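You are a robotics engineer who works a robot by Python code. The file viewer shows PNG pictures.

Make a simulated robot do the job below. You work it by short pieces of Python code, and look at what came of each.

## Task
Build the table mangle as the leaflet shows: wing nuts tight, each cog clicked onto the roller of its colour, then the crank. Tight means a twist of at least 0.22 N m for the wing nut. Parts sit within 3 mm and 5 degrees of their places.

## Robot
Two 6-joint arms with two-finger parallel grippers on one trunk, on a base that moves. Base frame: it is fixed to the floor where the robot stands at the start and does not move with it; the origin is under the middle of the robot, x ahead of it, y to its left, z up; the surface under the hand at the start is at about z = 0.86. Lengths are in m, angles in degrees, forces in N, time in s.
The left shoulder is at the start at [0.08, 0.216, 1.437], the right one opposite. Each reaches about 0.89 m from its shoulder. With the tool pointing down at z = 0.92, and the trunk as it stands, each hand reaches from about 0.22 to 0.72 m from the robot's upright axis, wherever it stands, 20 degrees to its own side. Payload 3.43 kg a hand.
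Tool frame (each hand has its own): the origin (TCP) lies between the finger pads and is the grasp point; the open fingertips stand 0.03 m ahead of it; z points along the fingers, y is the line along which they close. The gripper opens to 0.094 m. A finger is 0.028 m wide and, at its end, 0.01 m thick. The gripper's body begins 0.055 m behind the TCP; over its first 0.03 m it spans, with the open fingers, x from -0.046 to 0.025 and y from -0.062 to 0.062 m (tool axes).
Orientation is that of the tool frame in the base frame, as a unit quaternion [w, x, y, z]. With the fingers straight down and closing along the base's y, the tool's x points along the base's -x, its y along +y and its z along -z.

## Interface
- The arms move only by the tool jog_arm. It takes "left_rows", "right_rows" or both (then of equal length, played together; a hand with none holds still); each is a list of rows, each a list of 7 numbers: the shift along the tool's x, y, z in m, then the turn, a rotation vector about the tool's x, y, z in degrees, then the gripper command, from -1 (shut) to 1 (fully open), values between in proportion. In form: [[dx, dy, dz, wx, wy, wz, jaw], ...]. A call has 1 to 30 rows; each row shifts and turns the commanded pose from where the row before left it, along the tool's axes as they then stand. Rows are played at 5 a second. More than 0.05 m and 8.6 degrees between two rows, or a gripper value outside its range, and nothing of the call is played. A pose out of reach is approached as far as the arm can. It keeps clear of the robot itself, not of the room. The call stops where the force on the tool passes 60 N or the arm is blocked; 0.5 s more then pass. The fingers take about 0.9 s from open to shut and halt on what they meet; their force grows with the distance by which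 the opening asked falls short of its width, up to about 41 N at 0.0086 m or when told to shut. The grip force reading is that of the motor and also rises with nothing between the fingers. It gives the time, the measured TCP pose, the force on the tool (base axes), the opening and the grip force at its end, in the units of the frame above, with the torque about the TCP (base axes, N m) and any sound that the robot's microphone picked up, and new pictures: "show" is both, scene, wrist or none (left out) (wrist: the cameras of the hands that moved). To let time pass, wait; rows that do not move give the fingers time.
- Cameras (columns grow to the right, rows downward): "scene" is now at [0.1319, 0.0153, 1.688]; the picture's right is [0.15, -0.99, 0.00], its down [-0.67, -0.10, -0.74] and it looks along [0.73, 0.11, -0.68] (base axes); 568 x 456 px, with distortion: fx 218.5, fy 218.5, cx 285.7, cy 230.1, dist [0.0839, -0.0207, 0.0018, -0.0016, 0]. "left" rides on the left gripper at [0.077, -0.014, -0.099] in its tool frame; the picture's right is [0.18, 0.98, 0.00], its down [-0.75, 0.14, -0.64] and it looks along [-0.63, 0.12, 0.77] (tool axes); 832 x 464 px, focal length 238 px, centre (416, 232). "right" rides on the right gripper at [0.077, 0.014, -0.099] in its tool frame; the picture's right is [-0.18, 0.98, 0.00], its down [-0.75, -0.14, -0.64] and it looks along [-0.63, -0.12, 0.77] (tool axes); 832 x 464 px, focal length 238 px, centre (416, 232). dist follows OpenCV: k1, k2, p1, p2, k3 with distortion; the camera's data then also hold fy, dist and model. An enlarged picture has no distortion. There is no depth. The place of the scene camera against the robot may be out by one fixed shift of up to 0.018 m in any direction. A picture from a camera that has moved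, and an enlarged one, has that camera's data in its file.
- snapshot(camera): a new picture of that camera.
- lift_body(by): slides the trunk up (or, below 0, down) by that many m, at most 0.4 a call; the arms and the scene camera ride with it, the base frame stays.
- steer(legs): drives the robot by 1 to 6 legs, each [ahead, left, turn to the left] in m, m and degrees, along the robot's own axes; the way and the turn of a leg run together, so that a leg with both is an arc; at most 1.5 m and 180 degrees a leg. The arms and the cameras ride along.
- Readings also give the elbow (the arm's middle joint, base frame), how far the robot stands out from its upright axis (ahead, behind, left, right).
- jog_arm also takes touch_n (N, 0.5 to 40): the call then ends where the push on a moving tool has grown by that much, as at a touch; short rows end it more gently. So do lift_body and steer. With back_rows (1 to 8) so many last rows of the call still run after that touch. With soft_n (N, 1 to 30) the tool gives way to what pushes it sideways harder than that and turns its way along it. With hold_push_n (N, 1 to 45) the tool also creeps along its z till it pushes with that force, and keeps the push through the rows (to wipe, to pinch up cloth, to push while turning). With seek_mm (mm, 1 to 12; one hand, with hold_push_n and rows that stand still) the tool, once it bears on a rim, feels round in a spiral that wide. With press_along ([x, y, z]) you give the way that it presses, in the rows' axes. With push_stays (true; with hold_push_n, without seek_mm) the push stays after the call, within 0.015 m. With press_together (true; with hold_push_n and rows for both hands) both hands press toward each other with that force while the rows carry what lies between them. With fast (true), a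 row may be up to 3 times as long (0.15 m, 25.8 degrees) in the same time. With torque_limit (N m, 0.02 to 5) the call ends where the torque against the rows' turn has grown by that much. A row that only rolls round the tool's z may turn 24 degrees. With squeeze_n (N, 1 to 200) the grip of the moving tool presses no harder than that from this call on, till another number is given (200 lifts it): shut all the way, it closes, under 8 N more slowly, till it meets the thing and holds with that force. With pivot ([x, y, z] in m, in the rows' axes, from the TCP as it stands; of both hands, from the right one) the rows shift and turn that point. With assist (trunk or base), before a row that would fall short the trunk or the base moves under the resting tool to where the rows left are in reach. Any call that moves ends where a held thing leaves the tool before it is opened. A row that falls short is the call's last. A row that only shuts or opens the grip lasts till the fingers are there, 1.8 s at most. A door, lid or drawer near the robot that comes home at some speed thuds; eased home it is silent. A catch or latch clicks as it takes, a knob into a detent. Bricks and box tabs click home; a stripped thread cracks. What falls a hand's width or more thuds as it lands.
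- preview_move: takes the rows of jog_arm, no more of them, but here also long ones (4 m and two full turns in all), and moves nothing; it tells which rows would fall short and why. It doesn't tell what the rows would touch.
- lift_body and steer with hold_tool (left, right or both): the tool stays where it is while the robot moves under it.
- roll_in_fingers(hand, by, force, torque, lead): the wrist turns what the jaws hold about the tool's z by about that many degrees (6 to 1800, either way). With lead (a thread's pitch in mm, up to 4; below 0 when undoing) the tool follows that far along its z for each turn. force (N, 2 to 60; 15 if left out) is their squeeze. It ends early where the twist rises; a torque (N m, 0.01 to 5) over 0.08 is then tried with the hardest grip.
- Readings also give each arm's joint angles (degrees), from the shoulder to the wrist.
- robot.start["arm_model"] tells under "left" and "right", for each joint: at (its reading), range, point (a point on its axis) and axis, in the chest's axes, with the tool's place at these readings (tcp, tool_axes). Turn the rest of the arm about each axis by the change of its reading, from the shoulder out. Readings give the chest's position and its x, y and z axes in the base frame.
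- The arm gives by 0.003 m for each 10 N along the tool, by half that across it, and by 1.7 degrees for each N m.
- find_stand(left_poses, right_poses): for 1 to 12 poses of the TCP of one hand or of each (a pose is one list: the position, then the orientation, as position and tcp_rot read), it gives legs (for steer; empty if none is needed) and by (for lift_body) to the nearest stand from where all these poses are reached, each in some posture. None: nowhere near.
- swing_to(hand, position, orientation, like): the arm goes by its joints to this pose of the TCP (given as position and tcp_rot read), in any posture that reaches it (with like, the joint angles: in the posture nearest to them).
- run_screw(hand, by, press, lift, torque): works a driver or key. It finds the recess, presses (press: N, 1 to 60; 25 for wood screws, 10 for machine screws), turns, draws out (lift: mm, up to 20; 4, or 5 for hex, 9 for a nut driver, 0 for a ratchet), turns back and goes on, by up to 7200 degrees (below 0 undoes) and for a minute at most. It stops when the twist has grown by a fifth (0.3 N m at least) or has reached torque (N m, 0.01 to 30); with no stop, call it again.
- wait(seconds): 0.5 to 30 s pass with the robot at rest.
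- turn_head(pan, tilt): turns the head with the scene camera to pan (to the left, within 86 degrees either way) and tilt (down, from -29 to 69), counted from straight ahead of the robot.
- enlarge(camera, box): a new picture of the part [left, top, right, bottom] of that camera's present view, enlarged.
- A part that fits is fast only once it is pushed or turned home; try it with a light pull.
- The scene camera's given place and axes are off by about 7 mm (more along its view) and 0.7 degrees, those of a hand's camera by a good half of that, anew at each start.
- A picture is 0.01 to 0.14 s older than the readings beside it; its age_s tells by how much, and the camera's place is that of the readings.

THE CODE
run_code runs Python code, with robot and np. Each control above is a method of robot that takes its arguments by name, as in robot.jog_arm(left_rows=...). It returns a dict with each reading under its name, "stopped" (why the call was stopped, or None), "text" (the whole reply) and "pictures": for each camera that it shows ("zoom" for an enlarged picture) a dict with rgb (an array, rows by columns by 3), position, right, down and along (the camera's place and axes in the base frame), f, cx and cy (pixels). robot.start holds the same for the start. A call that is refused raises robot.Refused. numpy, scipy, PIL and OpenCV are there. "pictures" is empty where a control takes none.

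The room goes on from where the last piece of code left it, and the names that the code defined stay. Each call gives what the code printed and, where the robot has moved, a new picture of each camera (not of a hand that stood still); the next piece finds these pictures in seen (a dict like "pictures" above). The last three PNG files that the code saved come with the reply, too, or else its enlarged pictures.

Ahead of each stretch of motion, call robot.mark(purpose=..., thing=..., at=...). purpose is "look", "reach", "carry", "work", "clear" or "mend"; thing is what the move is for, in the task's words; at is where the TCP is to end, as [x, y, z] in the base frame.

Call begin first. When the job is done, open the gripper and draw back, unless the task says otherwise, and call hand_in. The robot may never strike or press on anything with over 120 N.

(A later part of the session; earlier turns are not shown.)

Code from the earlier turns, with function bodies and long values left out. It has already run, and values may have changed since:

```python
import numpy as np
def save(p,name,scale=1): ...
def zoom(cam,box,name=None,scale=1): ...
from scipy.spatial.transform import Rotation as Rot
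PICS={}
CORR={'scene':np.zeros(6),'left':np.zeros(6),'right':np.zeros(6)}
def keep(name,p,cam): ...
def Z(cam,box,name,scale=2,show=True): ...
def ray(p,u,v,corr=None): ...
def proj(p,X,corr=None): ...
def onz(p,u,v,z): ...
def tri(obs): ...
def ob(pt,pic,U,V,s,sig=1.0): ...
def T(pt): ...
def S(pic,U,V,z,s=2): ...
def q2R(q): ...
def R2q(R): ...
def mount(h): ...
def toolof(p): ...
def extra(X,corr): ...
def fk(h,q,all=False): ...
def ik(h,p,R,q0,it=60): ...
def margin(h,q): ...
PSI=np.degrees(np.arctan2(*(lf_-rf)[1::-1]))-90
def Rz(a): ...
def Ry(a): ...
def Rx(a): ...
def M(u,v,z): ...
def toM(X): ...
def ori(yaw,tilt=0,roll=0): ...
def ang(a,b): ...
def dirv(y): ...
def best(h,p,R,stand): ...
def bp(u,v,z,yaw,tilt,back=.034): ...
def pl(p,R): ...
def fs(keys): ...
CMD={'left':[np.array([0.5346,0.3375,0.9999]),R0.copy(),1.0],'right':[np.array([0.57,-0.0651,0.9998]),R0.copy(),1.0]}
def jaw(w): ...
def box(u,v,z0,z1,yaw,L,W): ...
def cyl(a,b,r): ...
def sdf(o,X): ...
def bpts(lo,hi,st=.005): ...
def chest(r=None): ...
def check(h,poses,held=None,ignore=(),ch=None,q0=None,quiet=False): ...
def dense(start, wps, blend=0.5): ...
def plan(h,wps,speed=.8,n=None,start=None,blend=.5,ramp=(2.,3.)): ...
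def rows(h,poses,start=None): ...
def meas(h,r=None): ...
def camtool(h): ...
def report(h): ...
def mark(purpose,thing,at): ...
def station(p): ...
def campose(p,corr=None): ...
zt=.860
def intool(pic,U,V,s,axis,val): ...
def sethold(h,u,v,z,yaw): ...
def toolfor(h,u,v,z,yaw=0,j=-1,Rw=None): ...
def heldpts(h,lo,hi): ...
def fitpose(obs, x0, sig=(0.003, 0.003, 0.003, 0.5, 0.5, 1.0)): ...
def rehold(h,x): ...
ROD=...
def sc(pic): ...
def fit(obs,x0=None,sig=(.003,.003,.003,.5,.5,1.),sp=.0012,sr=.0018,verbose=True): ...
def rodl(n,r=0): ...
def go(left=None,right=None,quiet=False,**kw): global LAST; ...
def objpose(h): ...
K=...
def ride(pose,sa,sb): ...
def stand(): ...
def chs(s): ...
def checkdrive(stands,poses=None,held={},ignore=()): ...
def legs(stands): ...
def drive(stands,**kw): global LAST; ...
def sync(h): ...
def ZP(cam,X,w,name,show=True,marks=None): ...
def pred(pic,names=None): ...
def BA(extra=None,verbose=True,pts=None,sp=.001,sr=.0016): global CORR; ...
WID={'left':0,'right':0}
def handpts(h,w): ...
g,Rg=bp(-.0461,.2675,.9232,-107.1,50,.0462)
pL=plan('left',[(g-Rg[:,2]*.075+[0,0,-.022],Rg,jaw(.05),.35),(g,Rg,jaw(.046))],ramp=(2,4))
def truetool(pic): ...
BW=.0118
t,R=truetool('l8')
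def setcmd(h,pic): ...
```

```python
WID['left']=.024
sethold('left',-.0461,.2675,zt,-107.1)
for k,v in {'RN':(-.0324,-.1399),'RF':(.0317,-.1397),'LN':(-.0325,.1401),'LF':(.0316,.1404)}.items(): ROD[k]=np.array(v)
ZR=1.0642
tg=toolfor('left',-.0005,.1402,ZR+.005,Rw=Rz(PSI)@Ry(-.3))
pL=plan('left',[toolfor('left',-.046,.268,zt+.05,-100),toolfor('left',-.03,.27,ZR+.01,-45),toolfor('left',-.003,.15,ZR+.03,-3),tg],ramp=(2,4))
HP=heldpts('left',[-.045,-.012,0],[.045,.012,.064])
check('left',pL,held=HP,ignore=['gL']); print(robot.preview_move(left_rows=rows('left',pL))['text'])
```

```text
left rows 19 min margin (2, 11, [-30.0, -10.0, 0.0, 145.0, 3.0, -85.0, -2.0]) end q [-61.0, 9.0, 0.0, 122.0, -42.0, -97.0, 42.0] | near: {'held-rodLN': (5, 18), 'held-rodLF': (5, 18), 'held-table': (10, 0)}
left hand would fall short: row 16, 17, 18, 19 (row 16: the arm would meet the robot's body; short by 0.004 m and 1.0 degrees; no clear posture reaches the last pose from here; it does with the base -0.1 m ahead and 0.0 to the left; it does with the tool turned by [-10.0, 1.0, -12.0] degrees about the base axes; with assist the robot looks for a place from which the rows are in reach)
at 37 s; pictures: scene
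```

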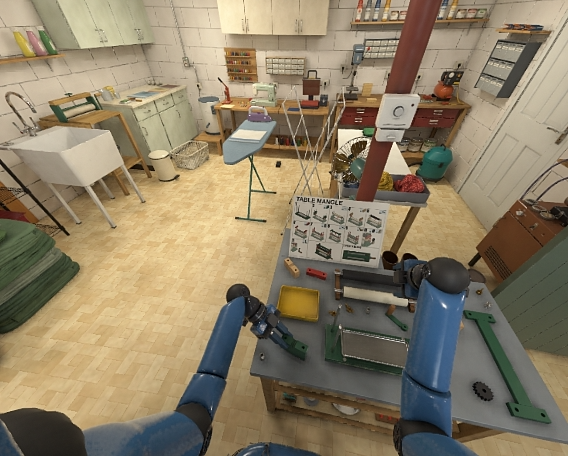

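```python
K['Lhi']=('left',*toolfor('left',0,.14,ZR+.015)[:2]); K['Lw']=('left',*bp(0,.14,1.12,0,50,.045))
K['wL']=('left',*bp(.2845,.3234,.9,42,50,.046)); 
ks=['Lhi','Lw','Rhi','cream','black','rollhi','wL','wR','rR']
for st_ in [(-.5,0,0,0),(-.5,0,0,-.03),(-.48,0,0,0),(-.48,0,0,-.02),(-.5,-.03,0,-.04),(-.52,0,0,-.06),(-.54,0,0,-.08),(-.54,-.03,0,-.1),(-.46,0,0,0)]:
    print(st_,{k:round(best(*K[k],st_)[0]) for k in ks})
```

```text
(-0.5, 0, 0, 0) {'Lhi': 3, 'Lw': 5, 'Rhi': 5, 'cream': 38, 'black': -99, 'rollhi': 19, 'wL': -99, 'wR': -99, 'rR': 51}
(-0.5, 0, 0, -0.03) {'Lhi': 0, 'Lw': 2, 'Rhi': 2, 'cream': 46, 'black': -99, 'rollhi': 14, 'wL': 34, 'wR': -99, 'rR': 59}
(-0.48, 0, 0, 0) {'Lhi': 0, 'Lw': 3, 'Rhi': 3, 'cream': 48, 'black': -99, 'rollhi': 18, 'wL': 33, 'wR': -99, 'rR': 58}
(-0.48, 0, 0, -0.02) {'Lhi': -2, 'Lw': 0, 'Rhi': 0, 'cream': 45, 'black': -99, 'rollhi': 15, 'wL': 42, 'wR': -99, 'rR': 63}
(-0.5, -0.03, 0, -0.04) {'Lhi': -3, 'Lw': 0, 'Rhi': 3, 'cream': 45, 'black': -99, 'rollhi': 13, 'wL': 39, 'wR': -99, 'rR': 61}
(-0.52, 0, 0, -0.06) {'Lhi': 0, 'Lw': 2, 'Rhi': 2, 'cream': 44, 'black': -99, 'rollhi': 11, 'wL': 33, 'wR': -99, 'rR': 59}
(-0.54, 0, 0, -0.08) {'Lhi': 2, 'Lw': 4, 'Rhi': 4, 'cream': 40, 'black': -99, 'rollhi': 9, 'wL': 26, 'wR': -99, 'rR': 56}
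(-0.54, -0.03, 0, -0.1) {'Lhi': 0, 'Lw': 2, 'Rhi': 5, 'cream': 39, 'black': -99, 'rollhi': 7, 'wL': 36, 'wR': -99, 'rR': 57}
(-0.46, 0, 0, 0) {'Lhi': -3, 'Lw': 0, 'Rhi': 0, 'cream': 45, 'black': -99, 'rollhi': 17, 'wL': 44, 'wR': -99, 'rR': 64}
at 37 s; pictures: none, as the robot has not moved
```

```python
def pv(h,poses,st_):
    ps=[ride((p[0],p[1],-1),st_,stand()) for p in poses]
    return robot.preview_move(**{h+'_rows':rows(h,ps)})['text'][:170]
for st_ in [(-.46,.12,0,0),(-.47,.10,0,0),(-.46,.15,0,0),(-.47,.15,0,0),(-.48,.17,0,0)]:
    print(st_,{k:round(best(*K[k],st_)[0]) for k in ks},best(*K['Lhi'],st_)[1].round())
    s0=stand(); via=[ride(toolfor('left',-.046,.268,zt+.1,-80),s0,st_),ride(toolfor('left',0,.27,ZR,-30),s0,st_)]
    print('   ',pv('left',via+[toolfor('left',0,.14,ZR+.015),toolfor('left',0,.14,.98),toolfor('left',0,.14,.88)],st_))
```

```text
(-0.46, 0.12, 0, 0) {'Lhi': 8, 'Lw': 10, 'Rhi': -1, 'cream': 43, 'black': 12, 'rollhi': 9, 'wL': 33, 'wR': -99, 'rR': 60} [-48.  -3.   0. 139. -35. -96.  31.]
    every row is in reach
(-0.47, 0.1, 0, 0) {'Lhi': 7, 'Lw': 9, 'Rhi': 0, 'cream': 44, 'black': -99, 'rollhi': 11, 'wL': 30, 'wR': -99, 'rR': 58} [-43.  -5.   0. 140. -32. -94.  29.]
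    every row is in reach
(-0.46, 0.15, 0, 0) {'Lhi': 12, 'Lw': 14, 'Rhi': 0, 'cream': 43, 'black': 20, 'rollhi': 7, 'wL': 25, 'wR': -99, 'rR': 57} [-52.   0.   0. 135. -37. -97.  34.]
    every row is in reach
(-0.47, 0.15, 0, 0) {'Lhi': 13, 'Lw': 15, 'Rhi': 1, 'cream': 44, 'black': -99, 'rollhi': 9, 'wL': -99, 'wR': -99, 'rR': 54} [-50.   1.   0. 134. -36. -96.  33.]
    every row is in reach
(-0.48, 0.17, 0, 0) {'Lhi': 17, 'Lw': 19, 'Rhi': 4, 'cream': 45, 'black': -99, 'rollhi': 10, 'wL': -99, 'wR': -99, 'rR': 48} [-51.   4.   0. 130. -37. -96.  34.]
    every row is in reach
at 37 s; pictures: scene
```

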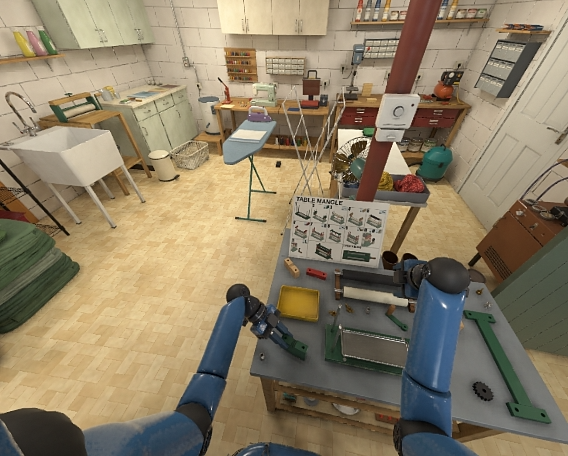

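```python
B2=(-.452,.128,0,0); s0=stand(); print(s0)
up=ride(toolfor('left',-.0005,.1402,ZR+.022,Rw=Rz(PSI)@Ry(-.3)),B2,s0)
pL=plan('left',[toolfor('left',-.046,.268,zt+.05,-100),toolfor('left',-.02,.27,ZR-.02,-45),up],ramp=(2,3))
check('left',pL,held=HP,ignore=['gL']); t=robot.preview_move(left_rows=rows('left',pL))['text']; print(t)
checkdrive([B2],{'left':up},held={'left':HP},ignore=['gL'])
if 'every row' in t:
    mark('carry','green block (left)',tg[0])
    r=go(left=pL)
    r=drive([B2])
```

```text
(np.float64(-0.4599095181151877), np.float64(0.23501500670258701), np.float64(0.545918605912628), np.float64(0.0007999999999999119))
left rows 19 min margin (2, 13, [-32.0, -13.0, 0.0, 145.0, -7.0, -82.0, 7.0]) end q [-50.0, -3.0, 0.0, 140.0, -37.0, -98.0, 32.0] | near: {'held-table': (9, 0)}
every row is in reach
drive left {('held', 'rodLN'): 22, ('held', 'rodLF'): 22}
drive right {}
left M [-0.0566  0.2457  1.1522] read-cmd [-2.  -3.8  1.4] cam-cmd [-2.1 -5.2  2.2] rot [ 0.11 -0.23 -0.  ] F [0.1, -0.4, -2.9] T [-0.02, 0.18, 0.01] w 0.0239 41.2 q [-51.2, -2.1, 0.0, 139.4, -37.4, -98.1, 32.1]
t 40.7 chest [0.2458, 0.5631, 1.4375]
stopped None stand [-0.4531  0.1274  0.0043  0.0001] [0.2377, 0.4533, -6.0] t 42.6
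left M [-0.0496  0.1354  1.1518] read-cmd [-1.7 -3.8  2.7] cam-cmd [-1.9 -4.3  2.6] rot [ 0.23 -0.07 -0.04] F [0.6, 0.6, -3.2] T [0.02, 0.16, 0.03] w 0.0239 40.5 q [-51.0, -2.1, 0.0, 139.5, -37.2, -98.2, 32.0]
right M [ 0.1072 -0.1429  1.1277] read-cmd [ 2.6  1.5 -0.1] cam-cmd [2.1 1.9 0.5] rot [0.19 0.19 0.13] F [0.0, -0.1, 0.5] T [0.05, 0.0, 0.03] w 0.07 0.1 q [8.4, 15.5, 0.0, 120.9, 4.7, -104.9, -96.0]
at 43 s; pictures: scene, right, left
```

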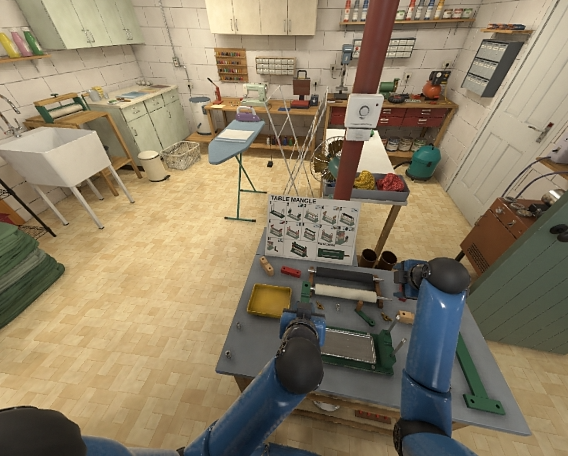

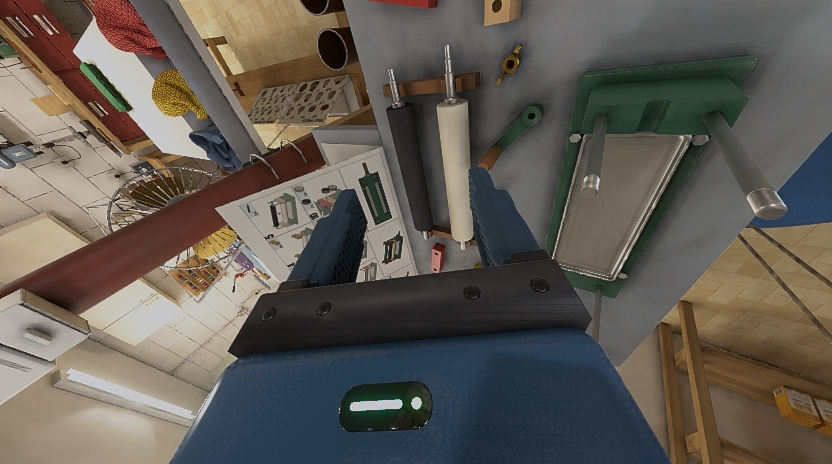

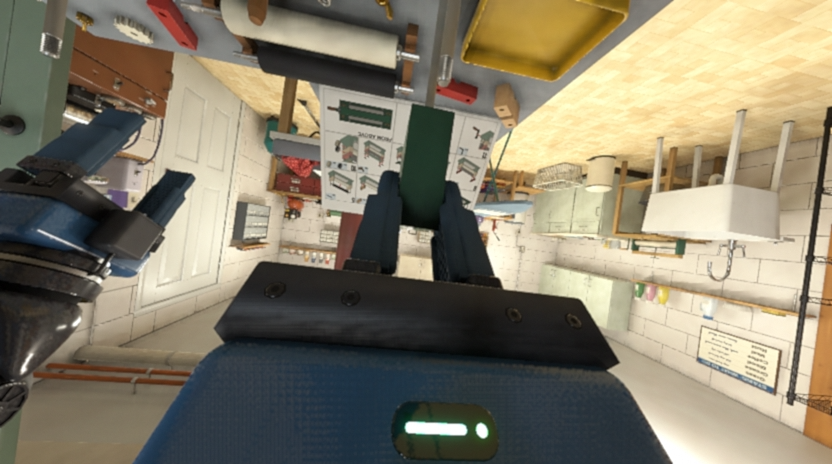

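```python
Z('left',[340,0,540,130],'l10',1.5); pred('l10')
ZP('scene',M(.02,.12,1.08),70,'s10'); pred('s10')
Z('left',[330,90,520,260],'l10b',1.5,show=False)
Z('right',[420,30,800,240],'r10',1.5); pred('r10')
```

```text
l10 {'rodLFt': (549, 668), 'rodLNt': (635, 419), 'wL1': (1000, 662), 'wL2': (955, 580), 'rL1': (773, 529), 'rL2': (613, 475), 'creamL': (509, 305), 'blackL': (478, 485)}
s10 {'wn1': (481, 577), 'spM': (1028, 504), 'boltFL': (601, 799), 'rodLFt': (458, 436), 'rodLNt': (427, 758), 'wn2': (733, 509), 'creamL': (521, 220)}
r10 {'boltNR': (921, 358), 'crH': (366, 281), 'crT': (203, 452), 'spM': (242, 561), 'rodRFt': (554, 530), 'wn3': (294, 111), 'rodRNt': (1167, 596), 'wn2': (256, 654), 'blackL': (20, 688), 'creamR': (84, 45)}
at 43 s; pictures: l10.png, s10.png, r10.png
```

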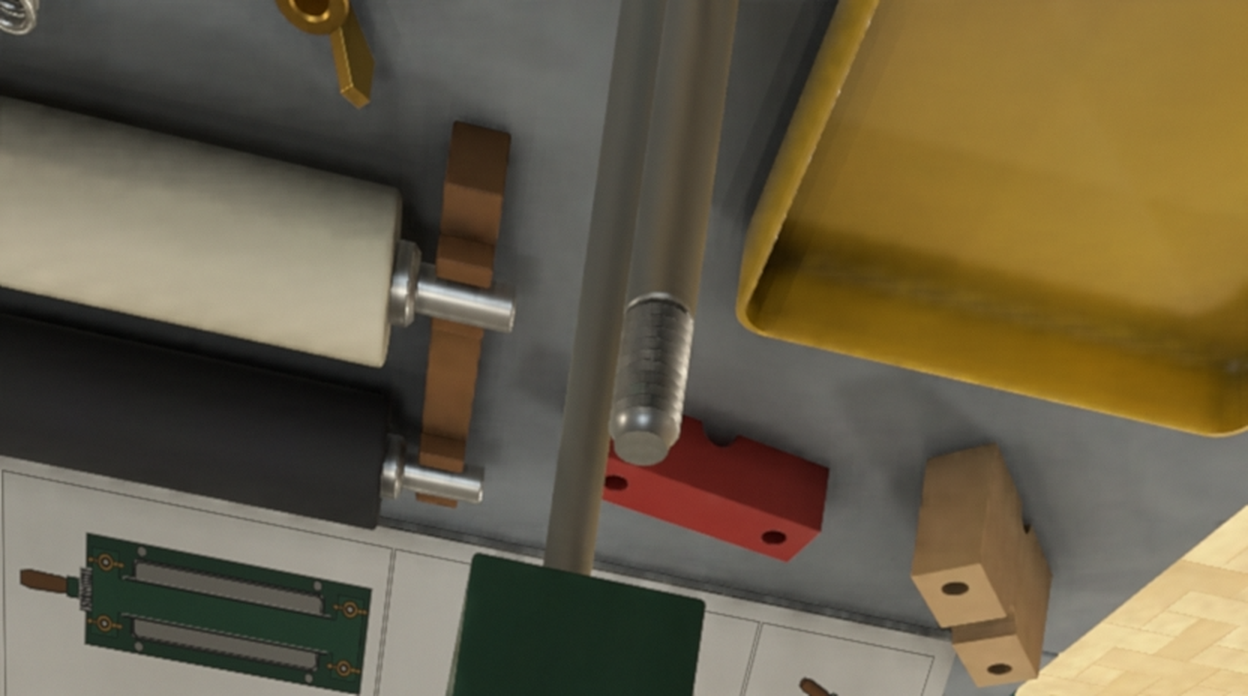

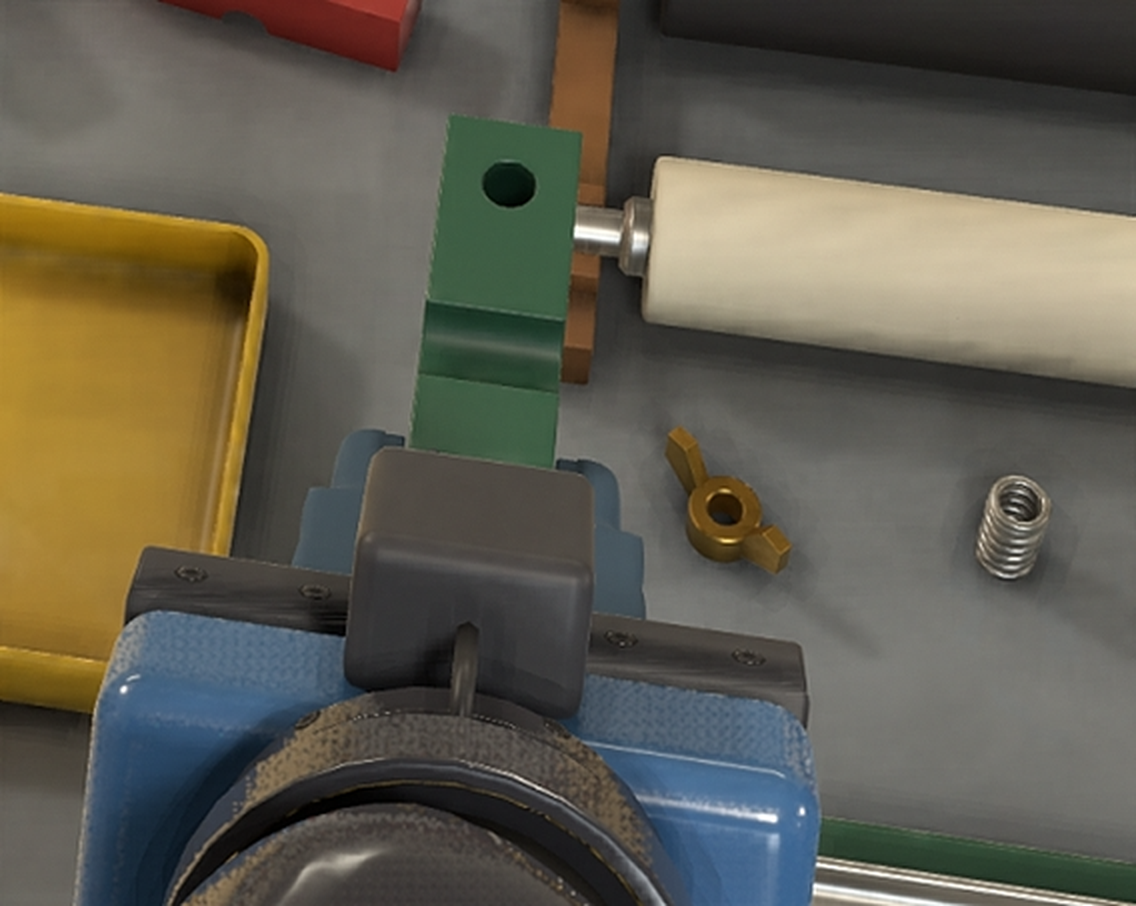

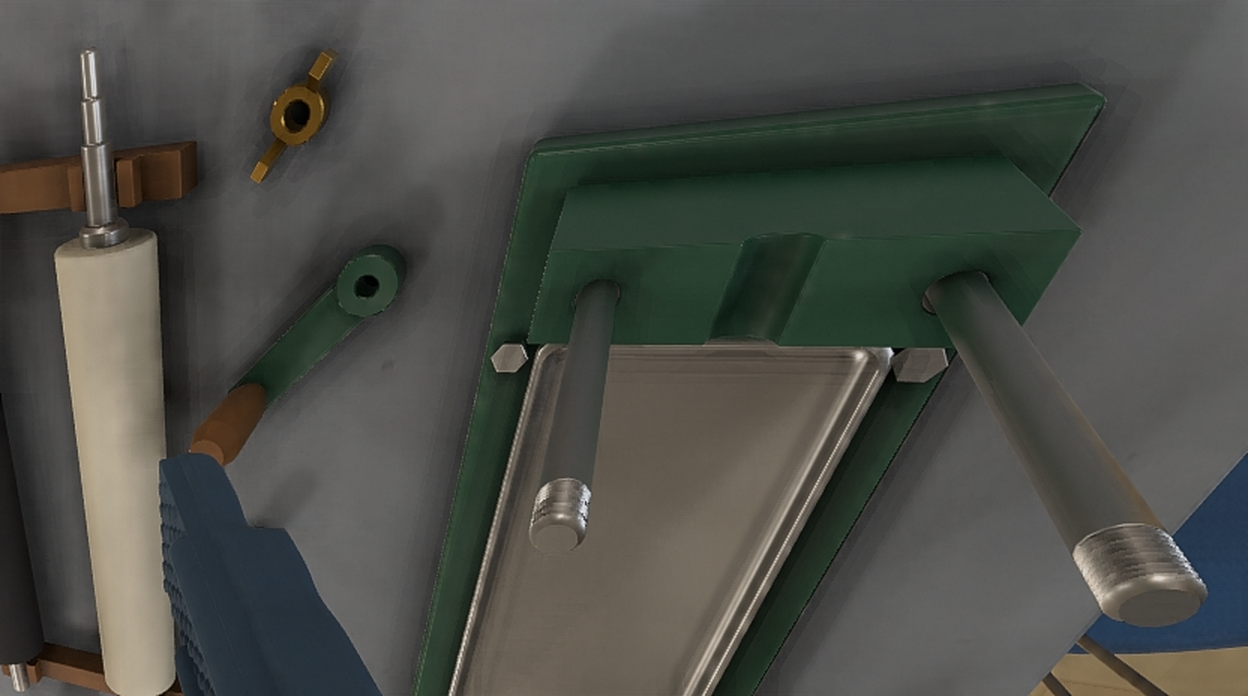

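```python
SCN=[.001,.0016]
def rodt(n): return [*ROD[n],ZR]
x=fit([('p',[-.045,-BW,0],'l10',474,553),('p',[-.045,BW,0],'l10',706,601),('p',[.032,0,.0642],'s10',509,184),('p',[.045,BW,.0642],'s10',449,114),('p',[.045,-BW,.0642],'s10',582,134),
 ('l',([0,BW,.0642],[.045,BW,.0642]),'s10',411,440),('l',([0,-BW,.0642],[.045,-BW,.0642]),'s10',556,460),('l',([-.045,BW,0],[-.045,BW,.06]),'l10',695,694),
 ('P',rodt('LN'),'l10',641,447,.3),('L',rodl('LN'),'l10',702.5,2),('L',rodl('LF'),'l10',568,565),('L',rodl('LF',.004),'l10',621,2),
 ('P','wL1','l10',999,668,.5),('P','wL2','l10',955,588,.5),('P','rL1','l10',773,537,.5),('P','rL2','l10',616,483,.5),
 ('P','wn2','s10',726,507,.3),('P','spM','s10',1019,502,.3)],objpose('left'),sig=(.005,.005,.004,.3,.3,.5))
print(objpose('left'))
```

```text
pose [-0.0036  0.1348  1.0883  0.0882 -0.2084  0.1252] sd [0.67 0.22 0.63] [0.23 0.29 0.17]
 res [-0.  -0.1 -0.5  0.2  0.4  1.3  0.1  0.3 -0.  -1.8 -0.3  0.7 -0.5  0.2 -0.1 -0.2 -0.   0.2 -0.7 -0.4  0.1  0.4 -0.5  0.4  0.9  0.1 -0.5  0.4  0.6 -0.4]
  left [-1.1 -1.  -0.9] [-0.    0.09  0.03]
  scene [-0.2 -0.5  0.2] [-0.08  0.02 -0.04]
[-0.0016  0.1399  1.0863  0.     -0.3     0.0043]
at 43 s; pictures: none, as the robot has not moved
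```

```python
rehold('left',x)
tg=toolfor('left',-.0005,.14025,ZR+.003)
r=go(left=plan('left',[tg],n=4))
Z('left',[340,0,540,130],'l11',1.5); pred('l11')
ZP('scene',M(.02,.12,1.08),70,'s11'); pred('s11')
```

```text
left M [-0.0459  0.1409  1.131 ] read-cmd [-0.4 -2.1  0.9] cam-cmd [-1.5 -4.4  2.7] rot [ 0.08 -0.27 -0.  ] F [0.1, 0.1, -3.6] T [0.04, 0.16, 0.0] w 0.0239 41.0 q [-49.7, -5.0, 0.0, 137.7, -36.0, -93.8, 34.0]
t 43.8 chest [0.2415, 0.4555, 1.4369]
l11 {'wn1': (546, 10), 'rodLNt': (568, 580), 'wL2': (940, 633), 'rL1': (758, 579), 'rL2': (596, 526), 'wn2': (274, 55), 'creamL': (486, 364), 'blackL': (460, 534)}
s11 {'wn1': (485, 578), 'spM': (1032, 505), 'boltFL': (605, 800), 'rodLFt': (463, 437), 'rodLNt': (433, 759), 'wn2': (737, 510), 'creamL': (524, 221)}
at 44 s; pictures: scene, left, l11.png, s11.png
```

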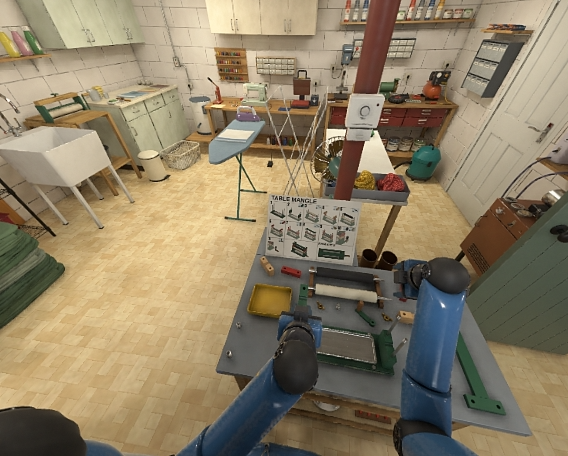

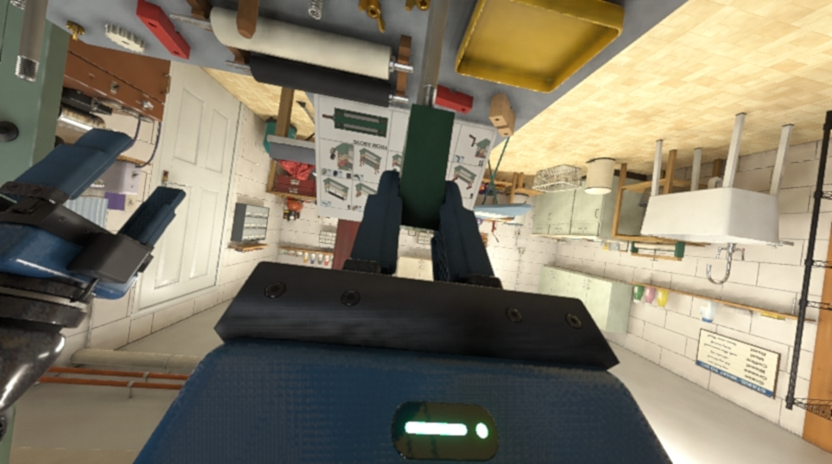

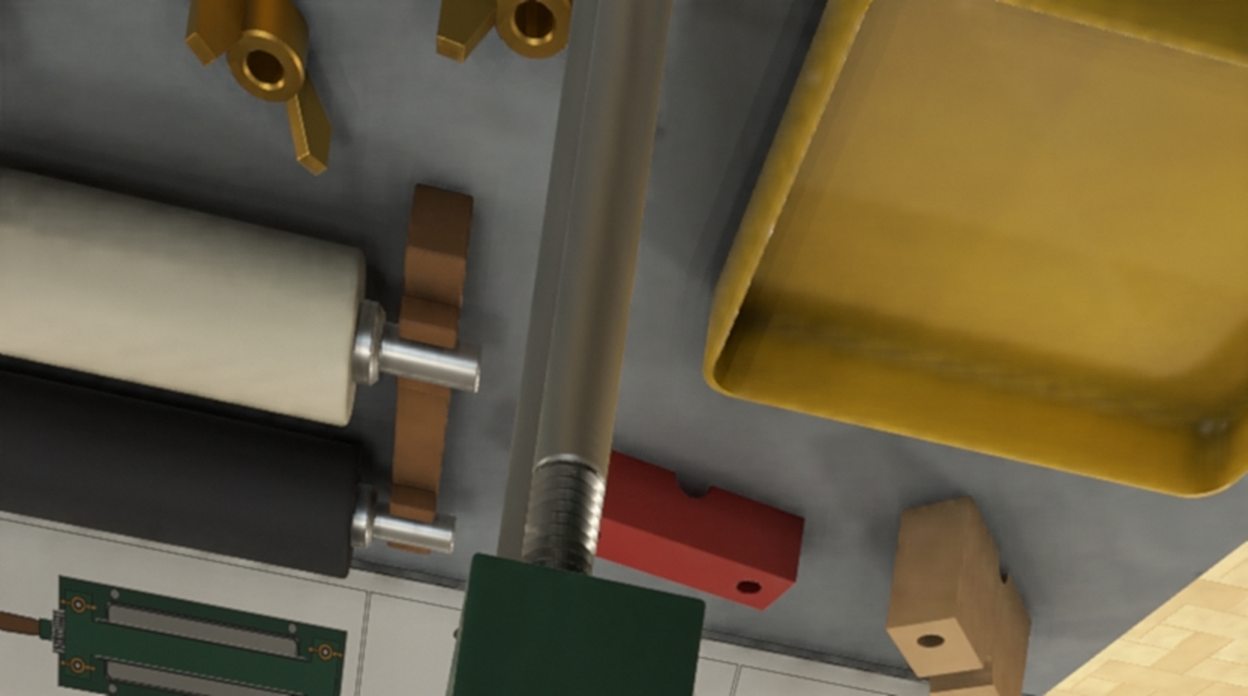

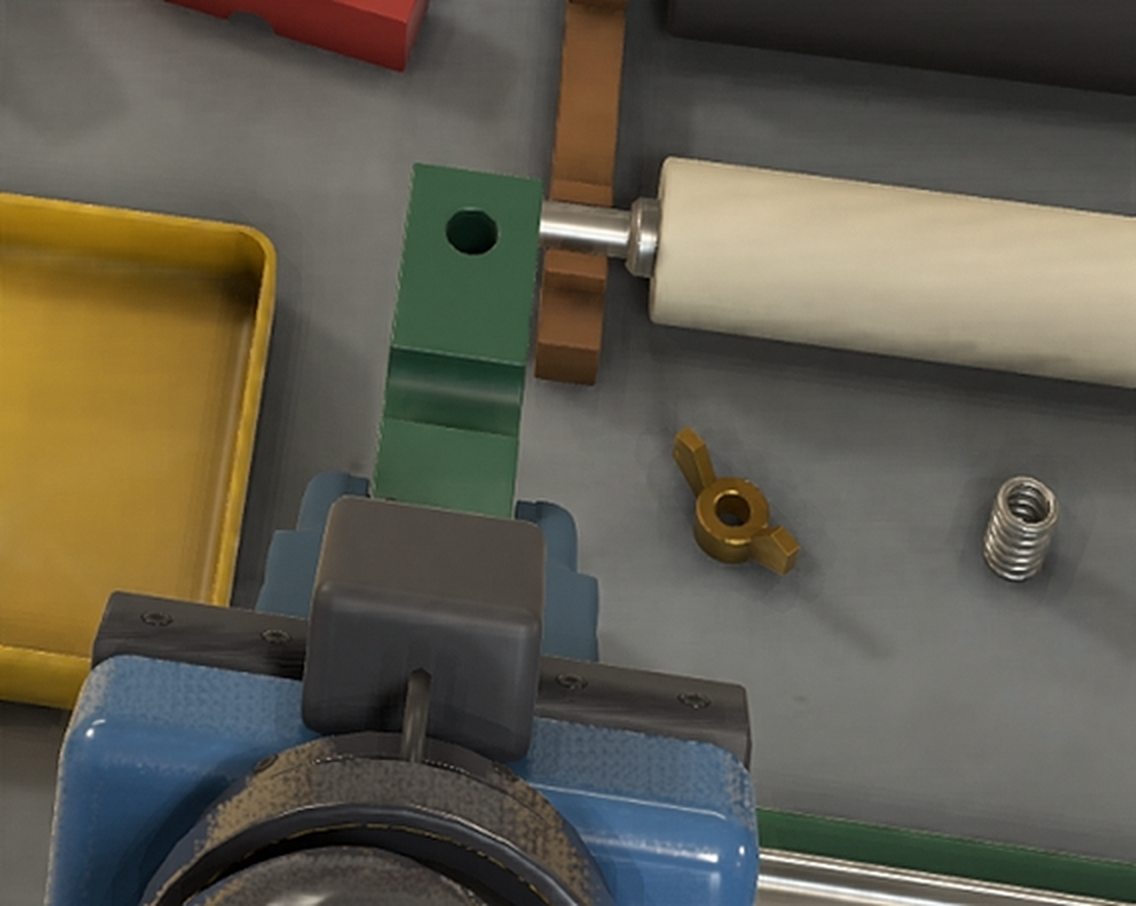

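```python
def onu(pic,U,V,axis,val):
    t,d=ray(PICS[pic],U/sc(pic),V/sc(pic)); t=toM(t); d=Rz(PSI).T@d; return t+d*(val-t[axis])/d[axis]
print(onu('l10',661,293,0,ROD['LN'][0]-.004), onu('r4a',577,287,0,ROD['RN'][0]-.004), onu('r5a',558,338,0,ROD['RN'][0]-.004))
ZRING=onu('l10',661,293,0,ROD['LN'][0]-.004)[2]
def ringl(n): return ([ROD[n][0]-.004,ROD[n][1]-.01,ZRING],[ROD[n][0]-.004,ROD[n][1]+.01,ZRING])
x=fit([('p',[-.045,-BW,0],'l11',474,553),('p',[-.045,BW,0],'l11',706,601),('p',[.032,0,.0642],'s11',472,231),('p',[.045,BW,.0642],'s11',414,163),('p',[.045,-BW,.0642],'s11',542,181),
 ('l',([0,BW,.0642],[.045,BW,.0642]),'s11',372,490),('l',([0,-BW,.0642],[.045,-BW,.0642]),'s11',514,510),('l',([-.045,BW,0],[-.045,BW,.06]),'l11',695,694),
 ('L',ringl('LN'),'l11',570,454),('L',rodl('LN'),'l11',569,465),('L',rodl('LN',.004),'l11',673,2),('L',rodl('LF',.004),'l11',499,550),('L',rodl('LF',.004),'l11',572,2),
 ('P','wL2','l11',931,641,.5),('P','rL1','l11',749,587,.5),('P','wn2','l11',265,66,.5),('P','wn1','l11',533,20,.5),
 ('P','wn2','s11',733,508,.3),('P','spM','s11',1027,503,.3)],objpose('left'),sig=(.002,.002,.002,.25,.25,.3))
```

```text
[-0.0365  0.1394  1.0498] [-0.0364 -0.1393  1.0507] [-0.0364 -0.1395  1.0511]
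pose [-0.0002  0.1426  1.0667  0.1403  0.0601  0.0303] sd [0.59 0.2  0.5 ] [0.2  0.25 0.15]
 res [ 0.5  0.  -0.5 -0.1 -0.2  1.3 -0.3 -0.4  0.8 -0.9 -0.6  1.4 -0.6  0.3  0.6  0.2 -1.5  1.7 -0.2  0.8 -0.1  0.5  0.6 -0.6 -0.7 -0.7  0.   0.2  0.5 -0.4]
  left [-0.5  1.3 -1.7] [0.11 0.1  0.09]
  scene [-0.3  0.3  0.2] [-0.07  0.01 -0.04]
at 44 s; pictures: none, as the robot has not moved
```

```python
rehold('left',x)
tg=toolfor('left',-.0005,.14025,ZR+.002)
r=go(left=plan('left',[tg],n=2))
Z('left',[340,0,540,130],'l12',1.5)
ZP('scene',M(.02,.12,1.08),70,'s12')
```

```text
left M [-0.0461  0.1396  1.1298] read-cmd [ 0.  -2.9  1.7] cam-cmd [-1.3 -3.6  2.1] rot [ 0.34 -0.23  0.23] F [0.4, 0.8, -3.4] T [0.04, 0.15, 0.01] w 0.0239 41.0 q [-50.1, -4.8, 0.0, 137.4, -36.3, -93.9, 34.3]
t 44.4 chest [0.2415, 0.4558, 1.4369]
at 44 s; pictures: scene, l12.png, s12.png
```

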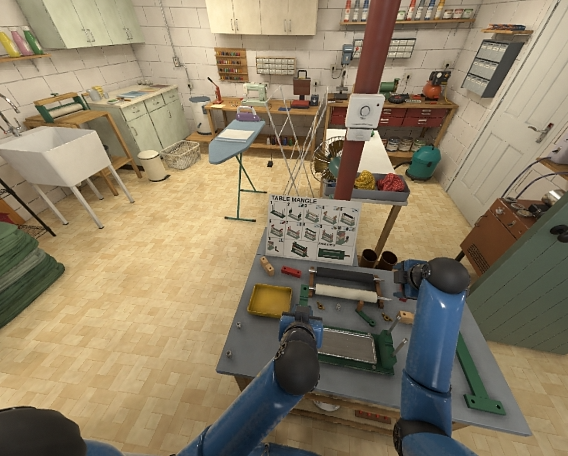

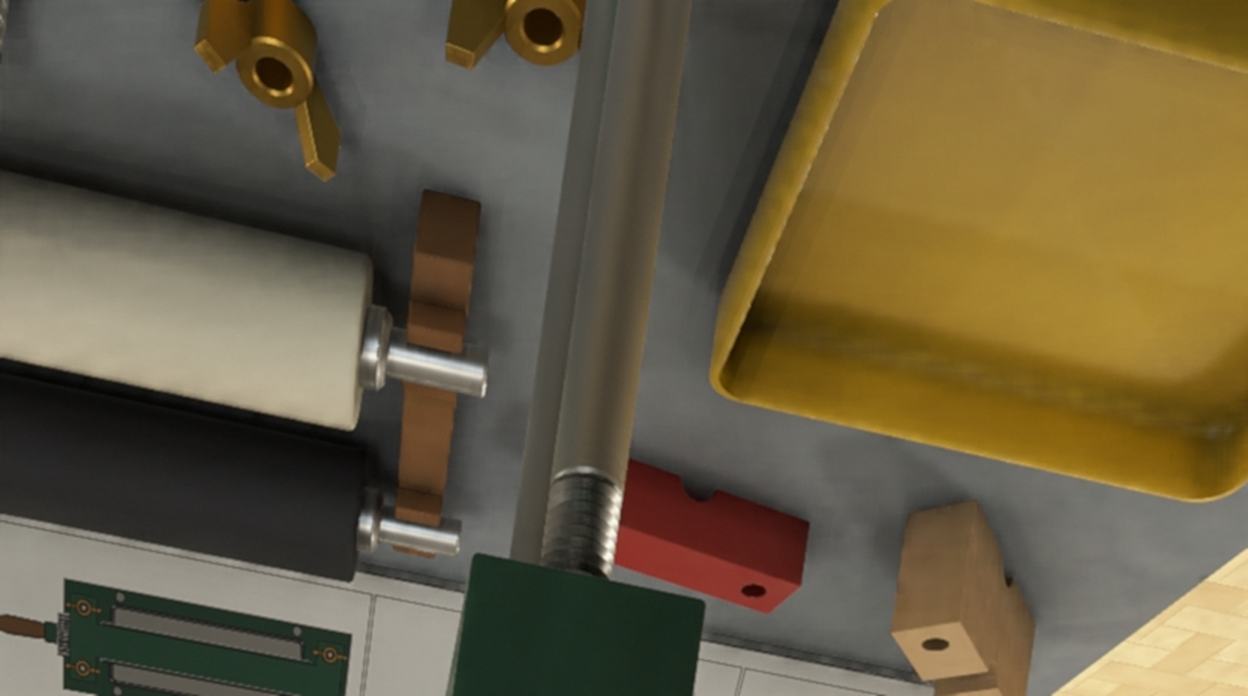

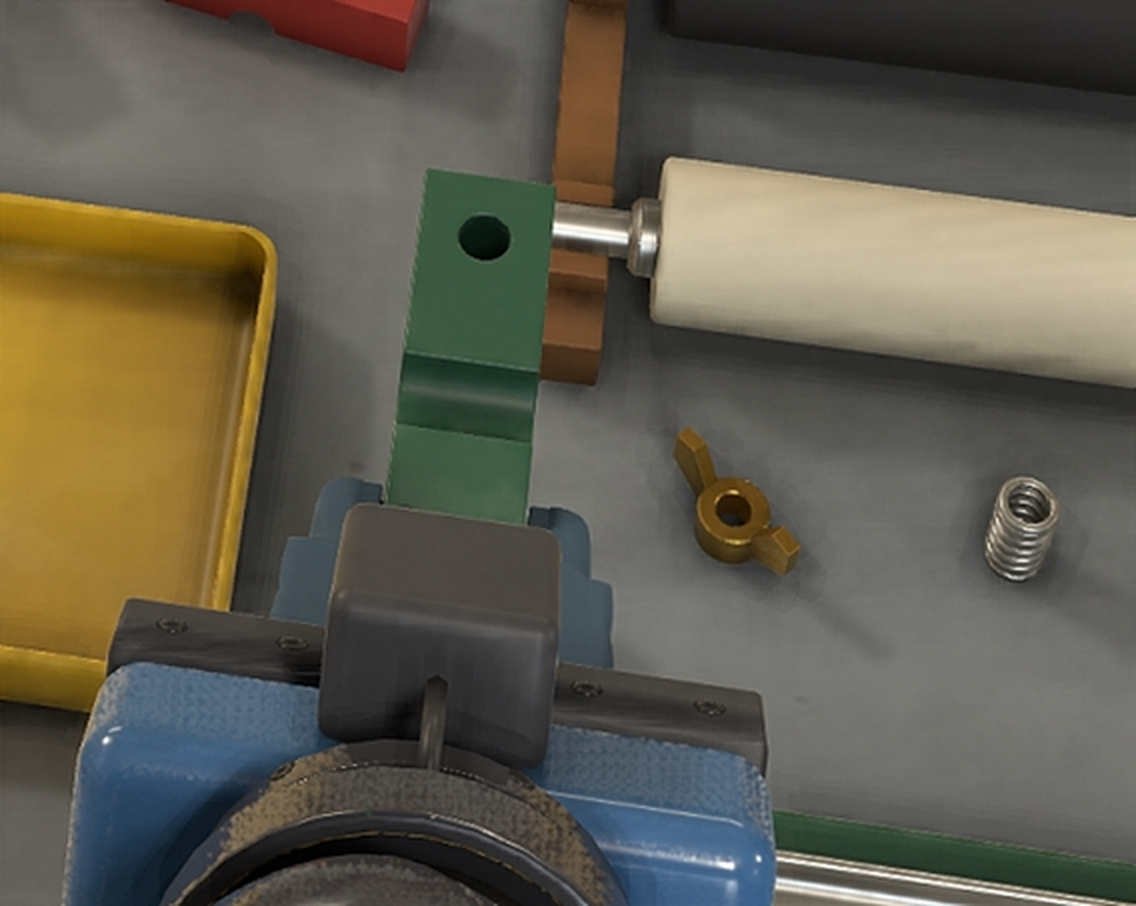

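```python
def sdown(h,u,v,z,touch=6,step=.01,first=None,**kw):
    z0=objpose(h)[2]; ps=[]
    if first is not None: z0=first; ps=[toolfor(h,u,v,first,**kw)]
    n=max(1,int(np.ceil((z0-z)/step)))
    ps+=[toolfor(h,u,v,a,**kw) for a in np.linspace(z0,z,n+1)[1:]]
    r=go(**{h:ps},touch_n=touch); print('obj',objpose(h)); return r
mark('carry','green block (left)',toolfor('left',0,.14,.88)[0])
r=sdown('left',-.0005,.14025,.98,touch=6,step=.007)
```

```text
["stopped in row 4 (left hand): the force on the tool changed by as much as was asked; the commanded pose now lies on the row's line, as far along as the tool got"]
left M [-0.0465  0.1386  1.1134] read-cmd [-0.7 -4.4 -0.5] cam-cmd [-1.9 -4.6  0.6] rot [ 0.35 -0.08  0.18] F [-0.4, 0.5, -3.6] T [0.05, 0.16, 0.01] w 0.0239 40.8 q [-50.4, -6.4, 0.0, 135.6, -36.4, -91.4, 36.5]
t 45.9 chest [0.2409, 0.4558, 1.4374]
obj [-0.0005  0.1402  1.0513 -0.      0.      0.    ]
at 46 s; pictures: scene, left
```

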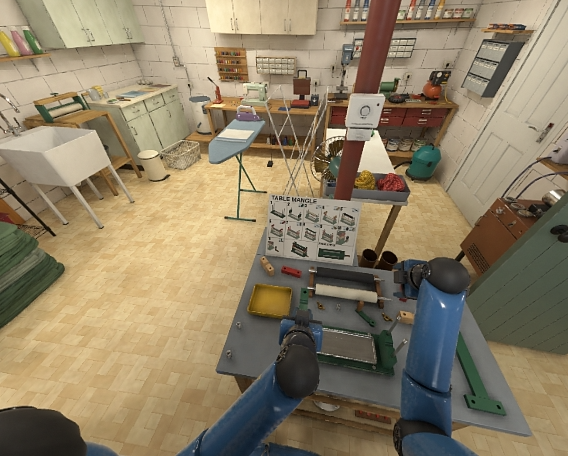

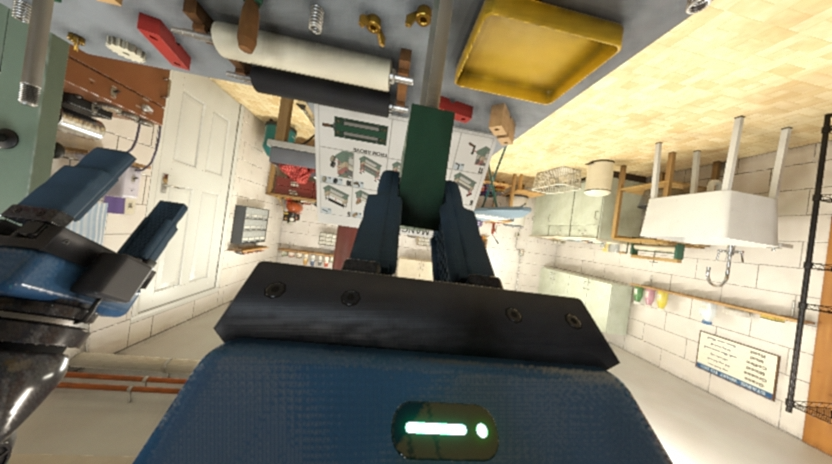

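```python
r=sdown('left',-.0005,.14025,1.0,touch=8,step=.006)
```

```text
left M [-0.0471  0.1393  1.0612] read-cmd [-0.8 -2.8 -0.1] cam-cmd [-2.3 -3.8 -0.4] rot [ 0.32 -0.16  0.19] F [0.1, -1.0, -3.4] T [-0.02, 0.17, -0.01] w 0.0239 41.1 q [-50.2, -10.7, 0.0, 129.0, -36.6, -82.5, 42.9]
t 48.4 chest [0.2411, 0.4561, 1.4367]
obj [-0.0005  0.1402  1.     -0.      0.      0.    ]
at 48 s; pictures: scene, left
```

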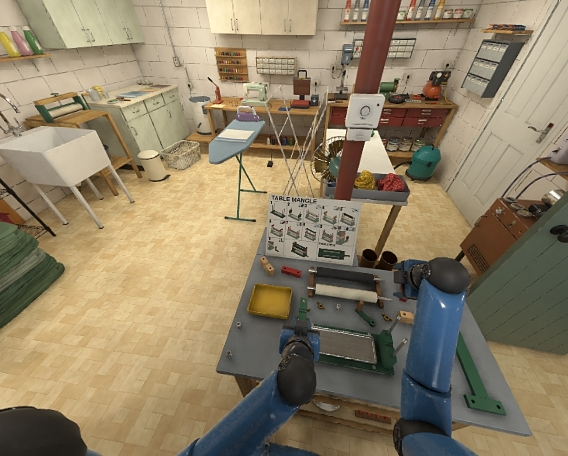

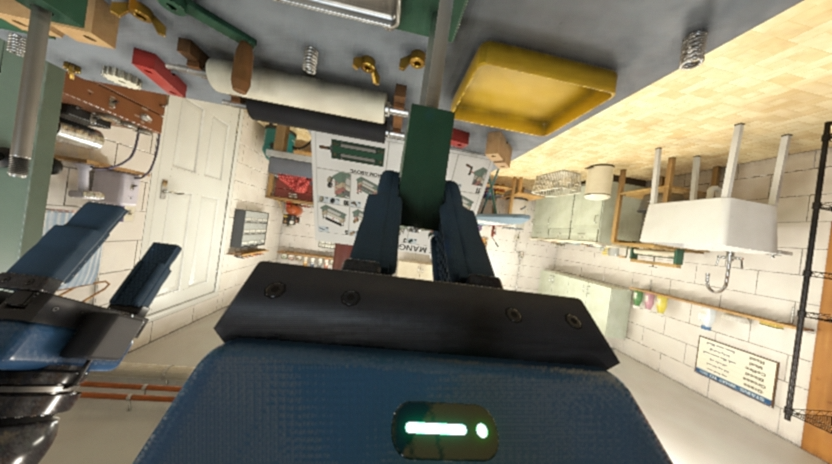

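```python
r=sdown('left',-.0005,.14025,.874,touch=8,step=.009)
ZP('scene',M(.2,-.04,.885),110,'s13'); pred('s13')
```

```text
["stopped in row 15 (left hand): the force on the tool changed by as much as was asked; the commanded pose now lies on the row's line, as far along as the tool got"]
left M [-0.0466  0.1394  0.9434] read-cmd [-1.1 -3.6 -0.4] cam-cmd [-1.9 -3.8  0.3] rot [ 0.29 -0.1   0.06] F [0.2, 0.4, -2.5] T [0.04, 0.22, 0.05] w 0.0239 41.0 q [-50.0, -14.4, 0.0, 110.6, -40.5, -65.1, 57.0]
t 54.0 chest [0.2414, 0.4556, 1.4366]
obj [-0.0005  0.1402  0.8816 -0.      0.      0.    ]
s13 {'wR1': (1123, 654), 'rRf': (1135, 345), 'crH': (810, 744), 'crT': (700, 545), 'wn1': (120, 628), 'spM': (469, 582), 'rodRFt': (1082, 675), 'boltFL': (197, 770), 'wn3': (950, 692), 'wRc': (1053, 733), 'rRn': (1126, 468), 'rodLFt': (107, 538), 'rodLNt': (87, 744), 'rL2': (52, 245), 'wn2': (281, 585), 'creamL': (146, 400), 'blackL': (162, 224), 'creamR': (1007, 515), 'blackR': (929, 317)}
at 54 s; pictures: scene, left, s13.png
```

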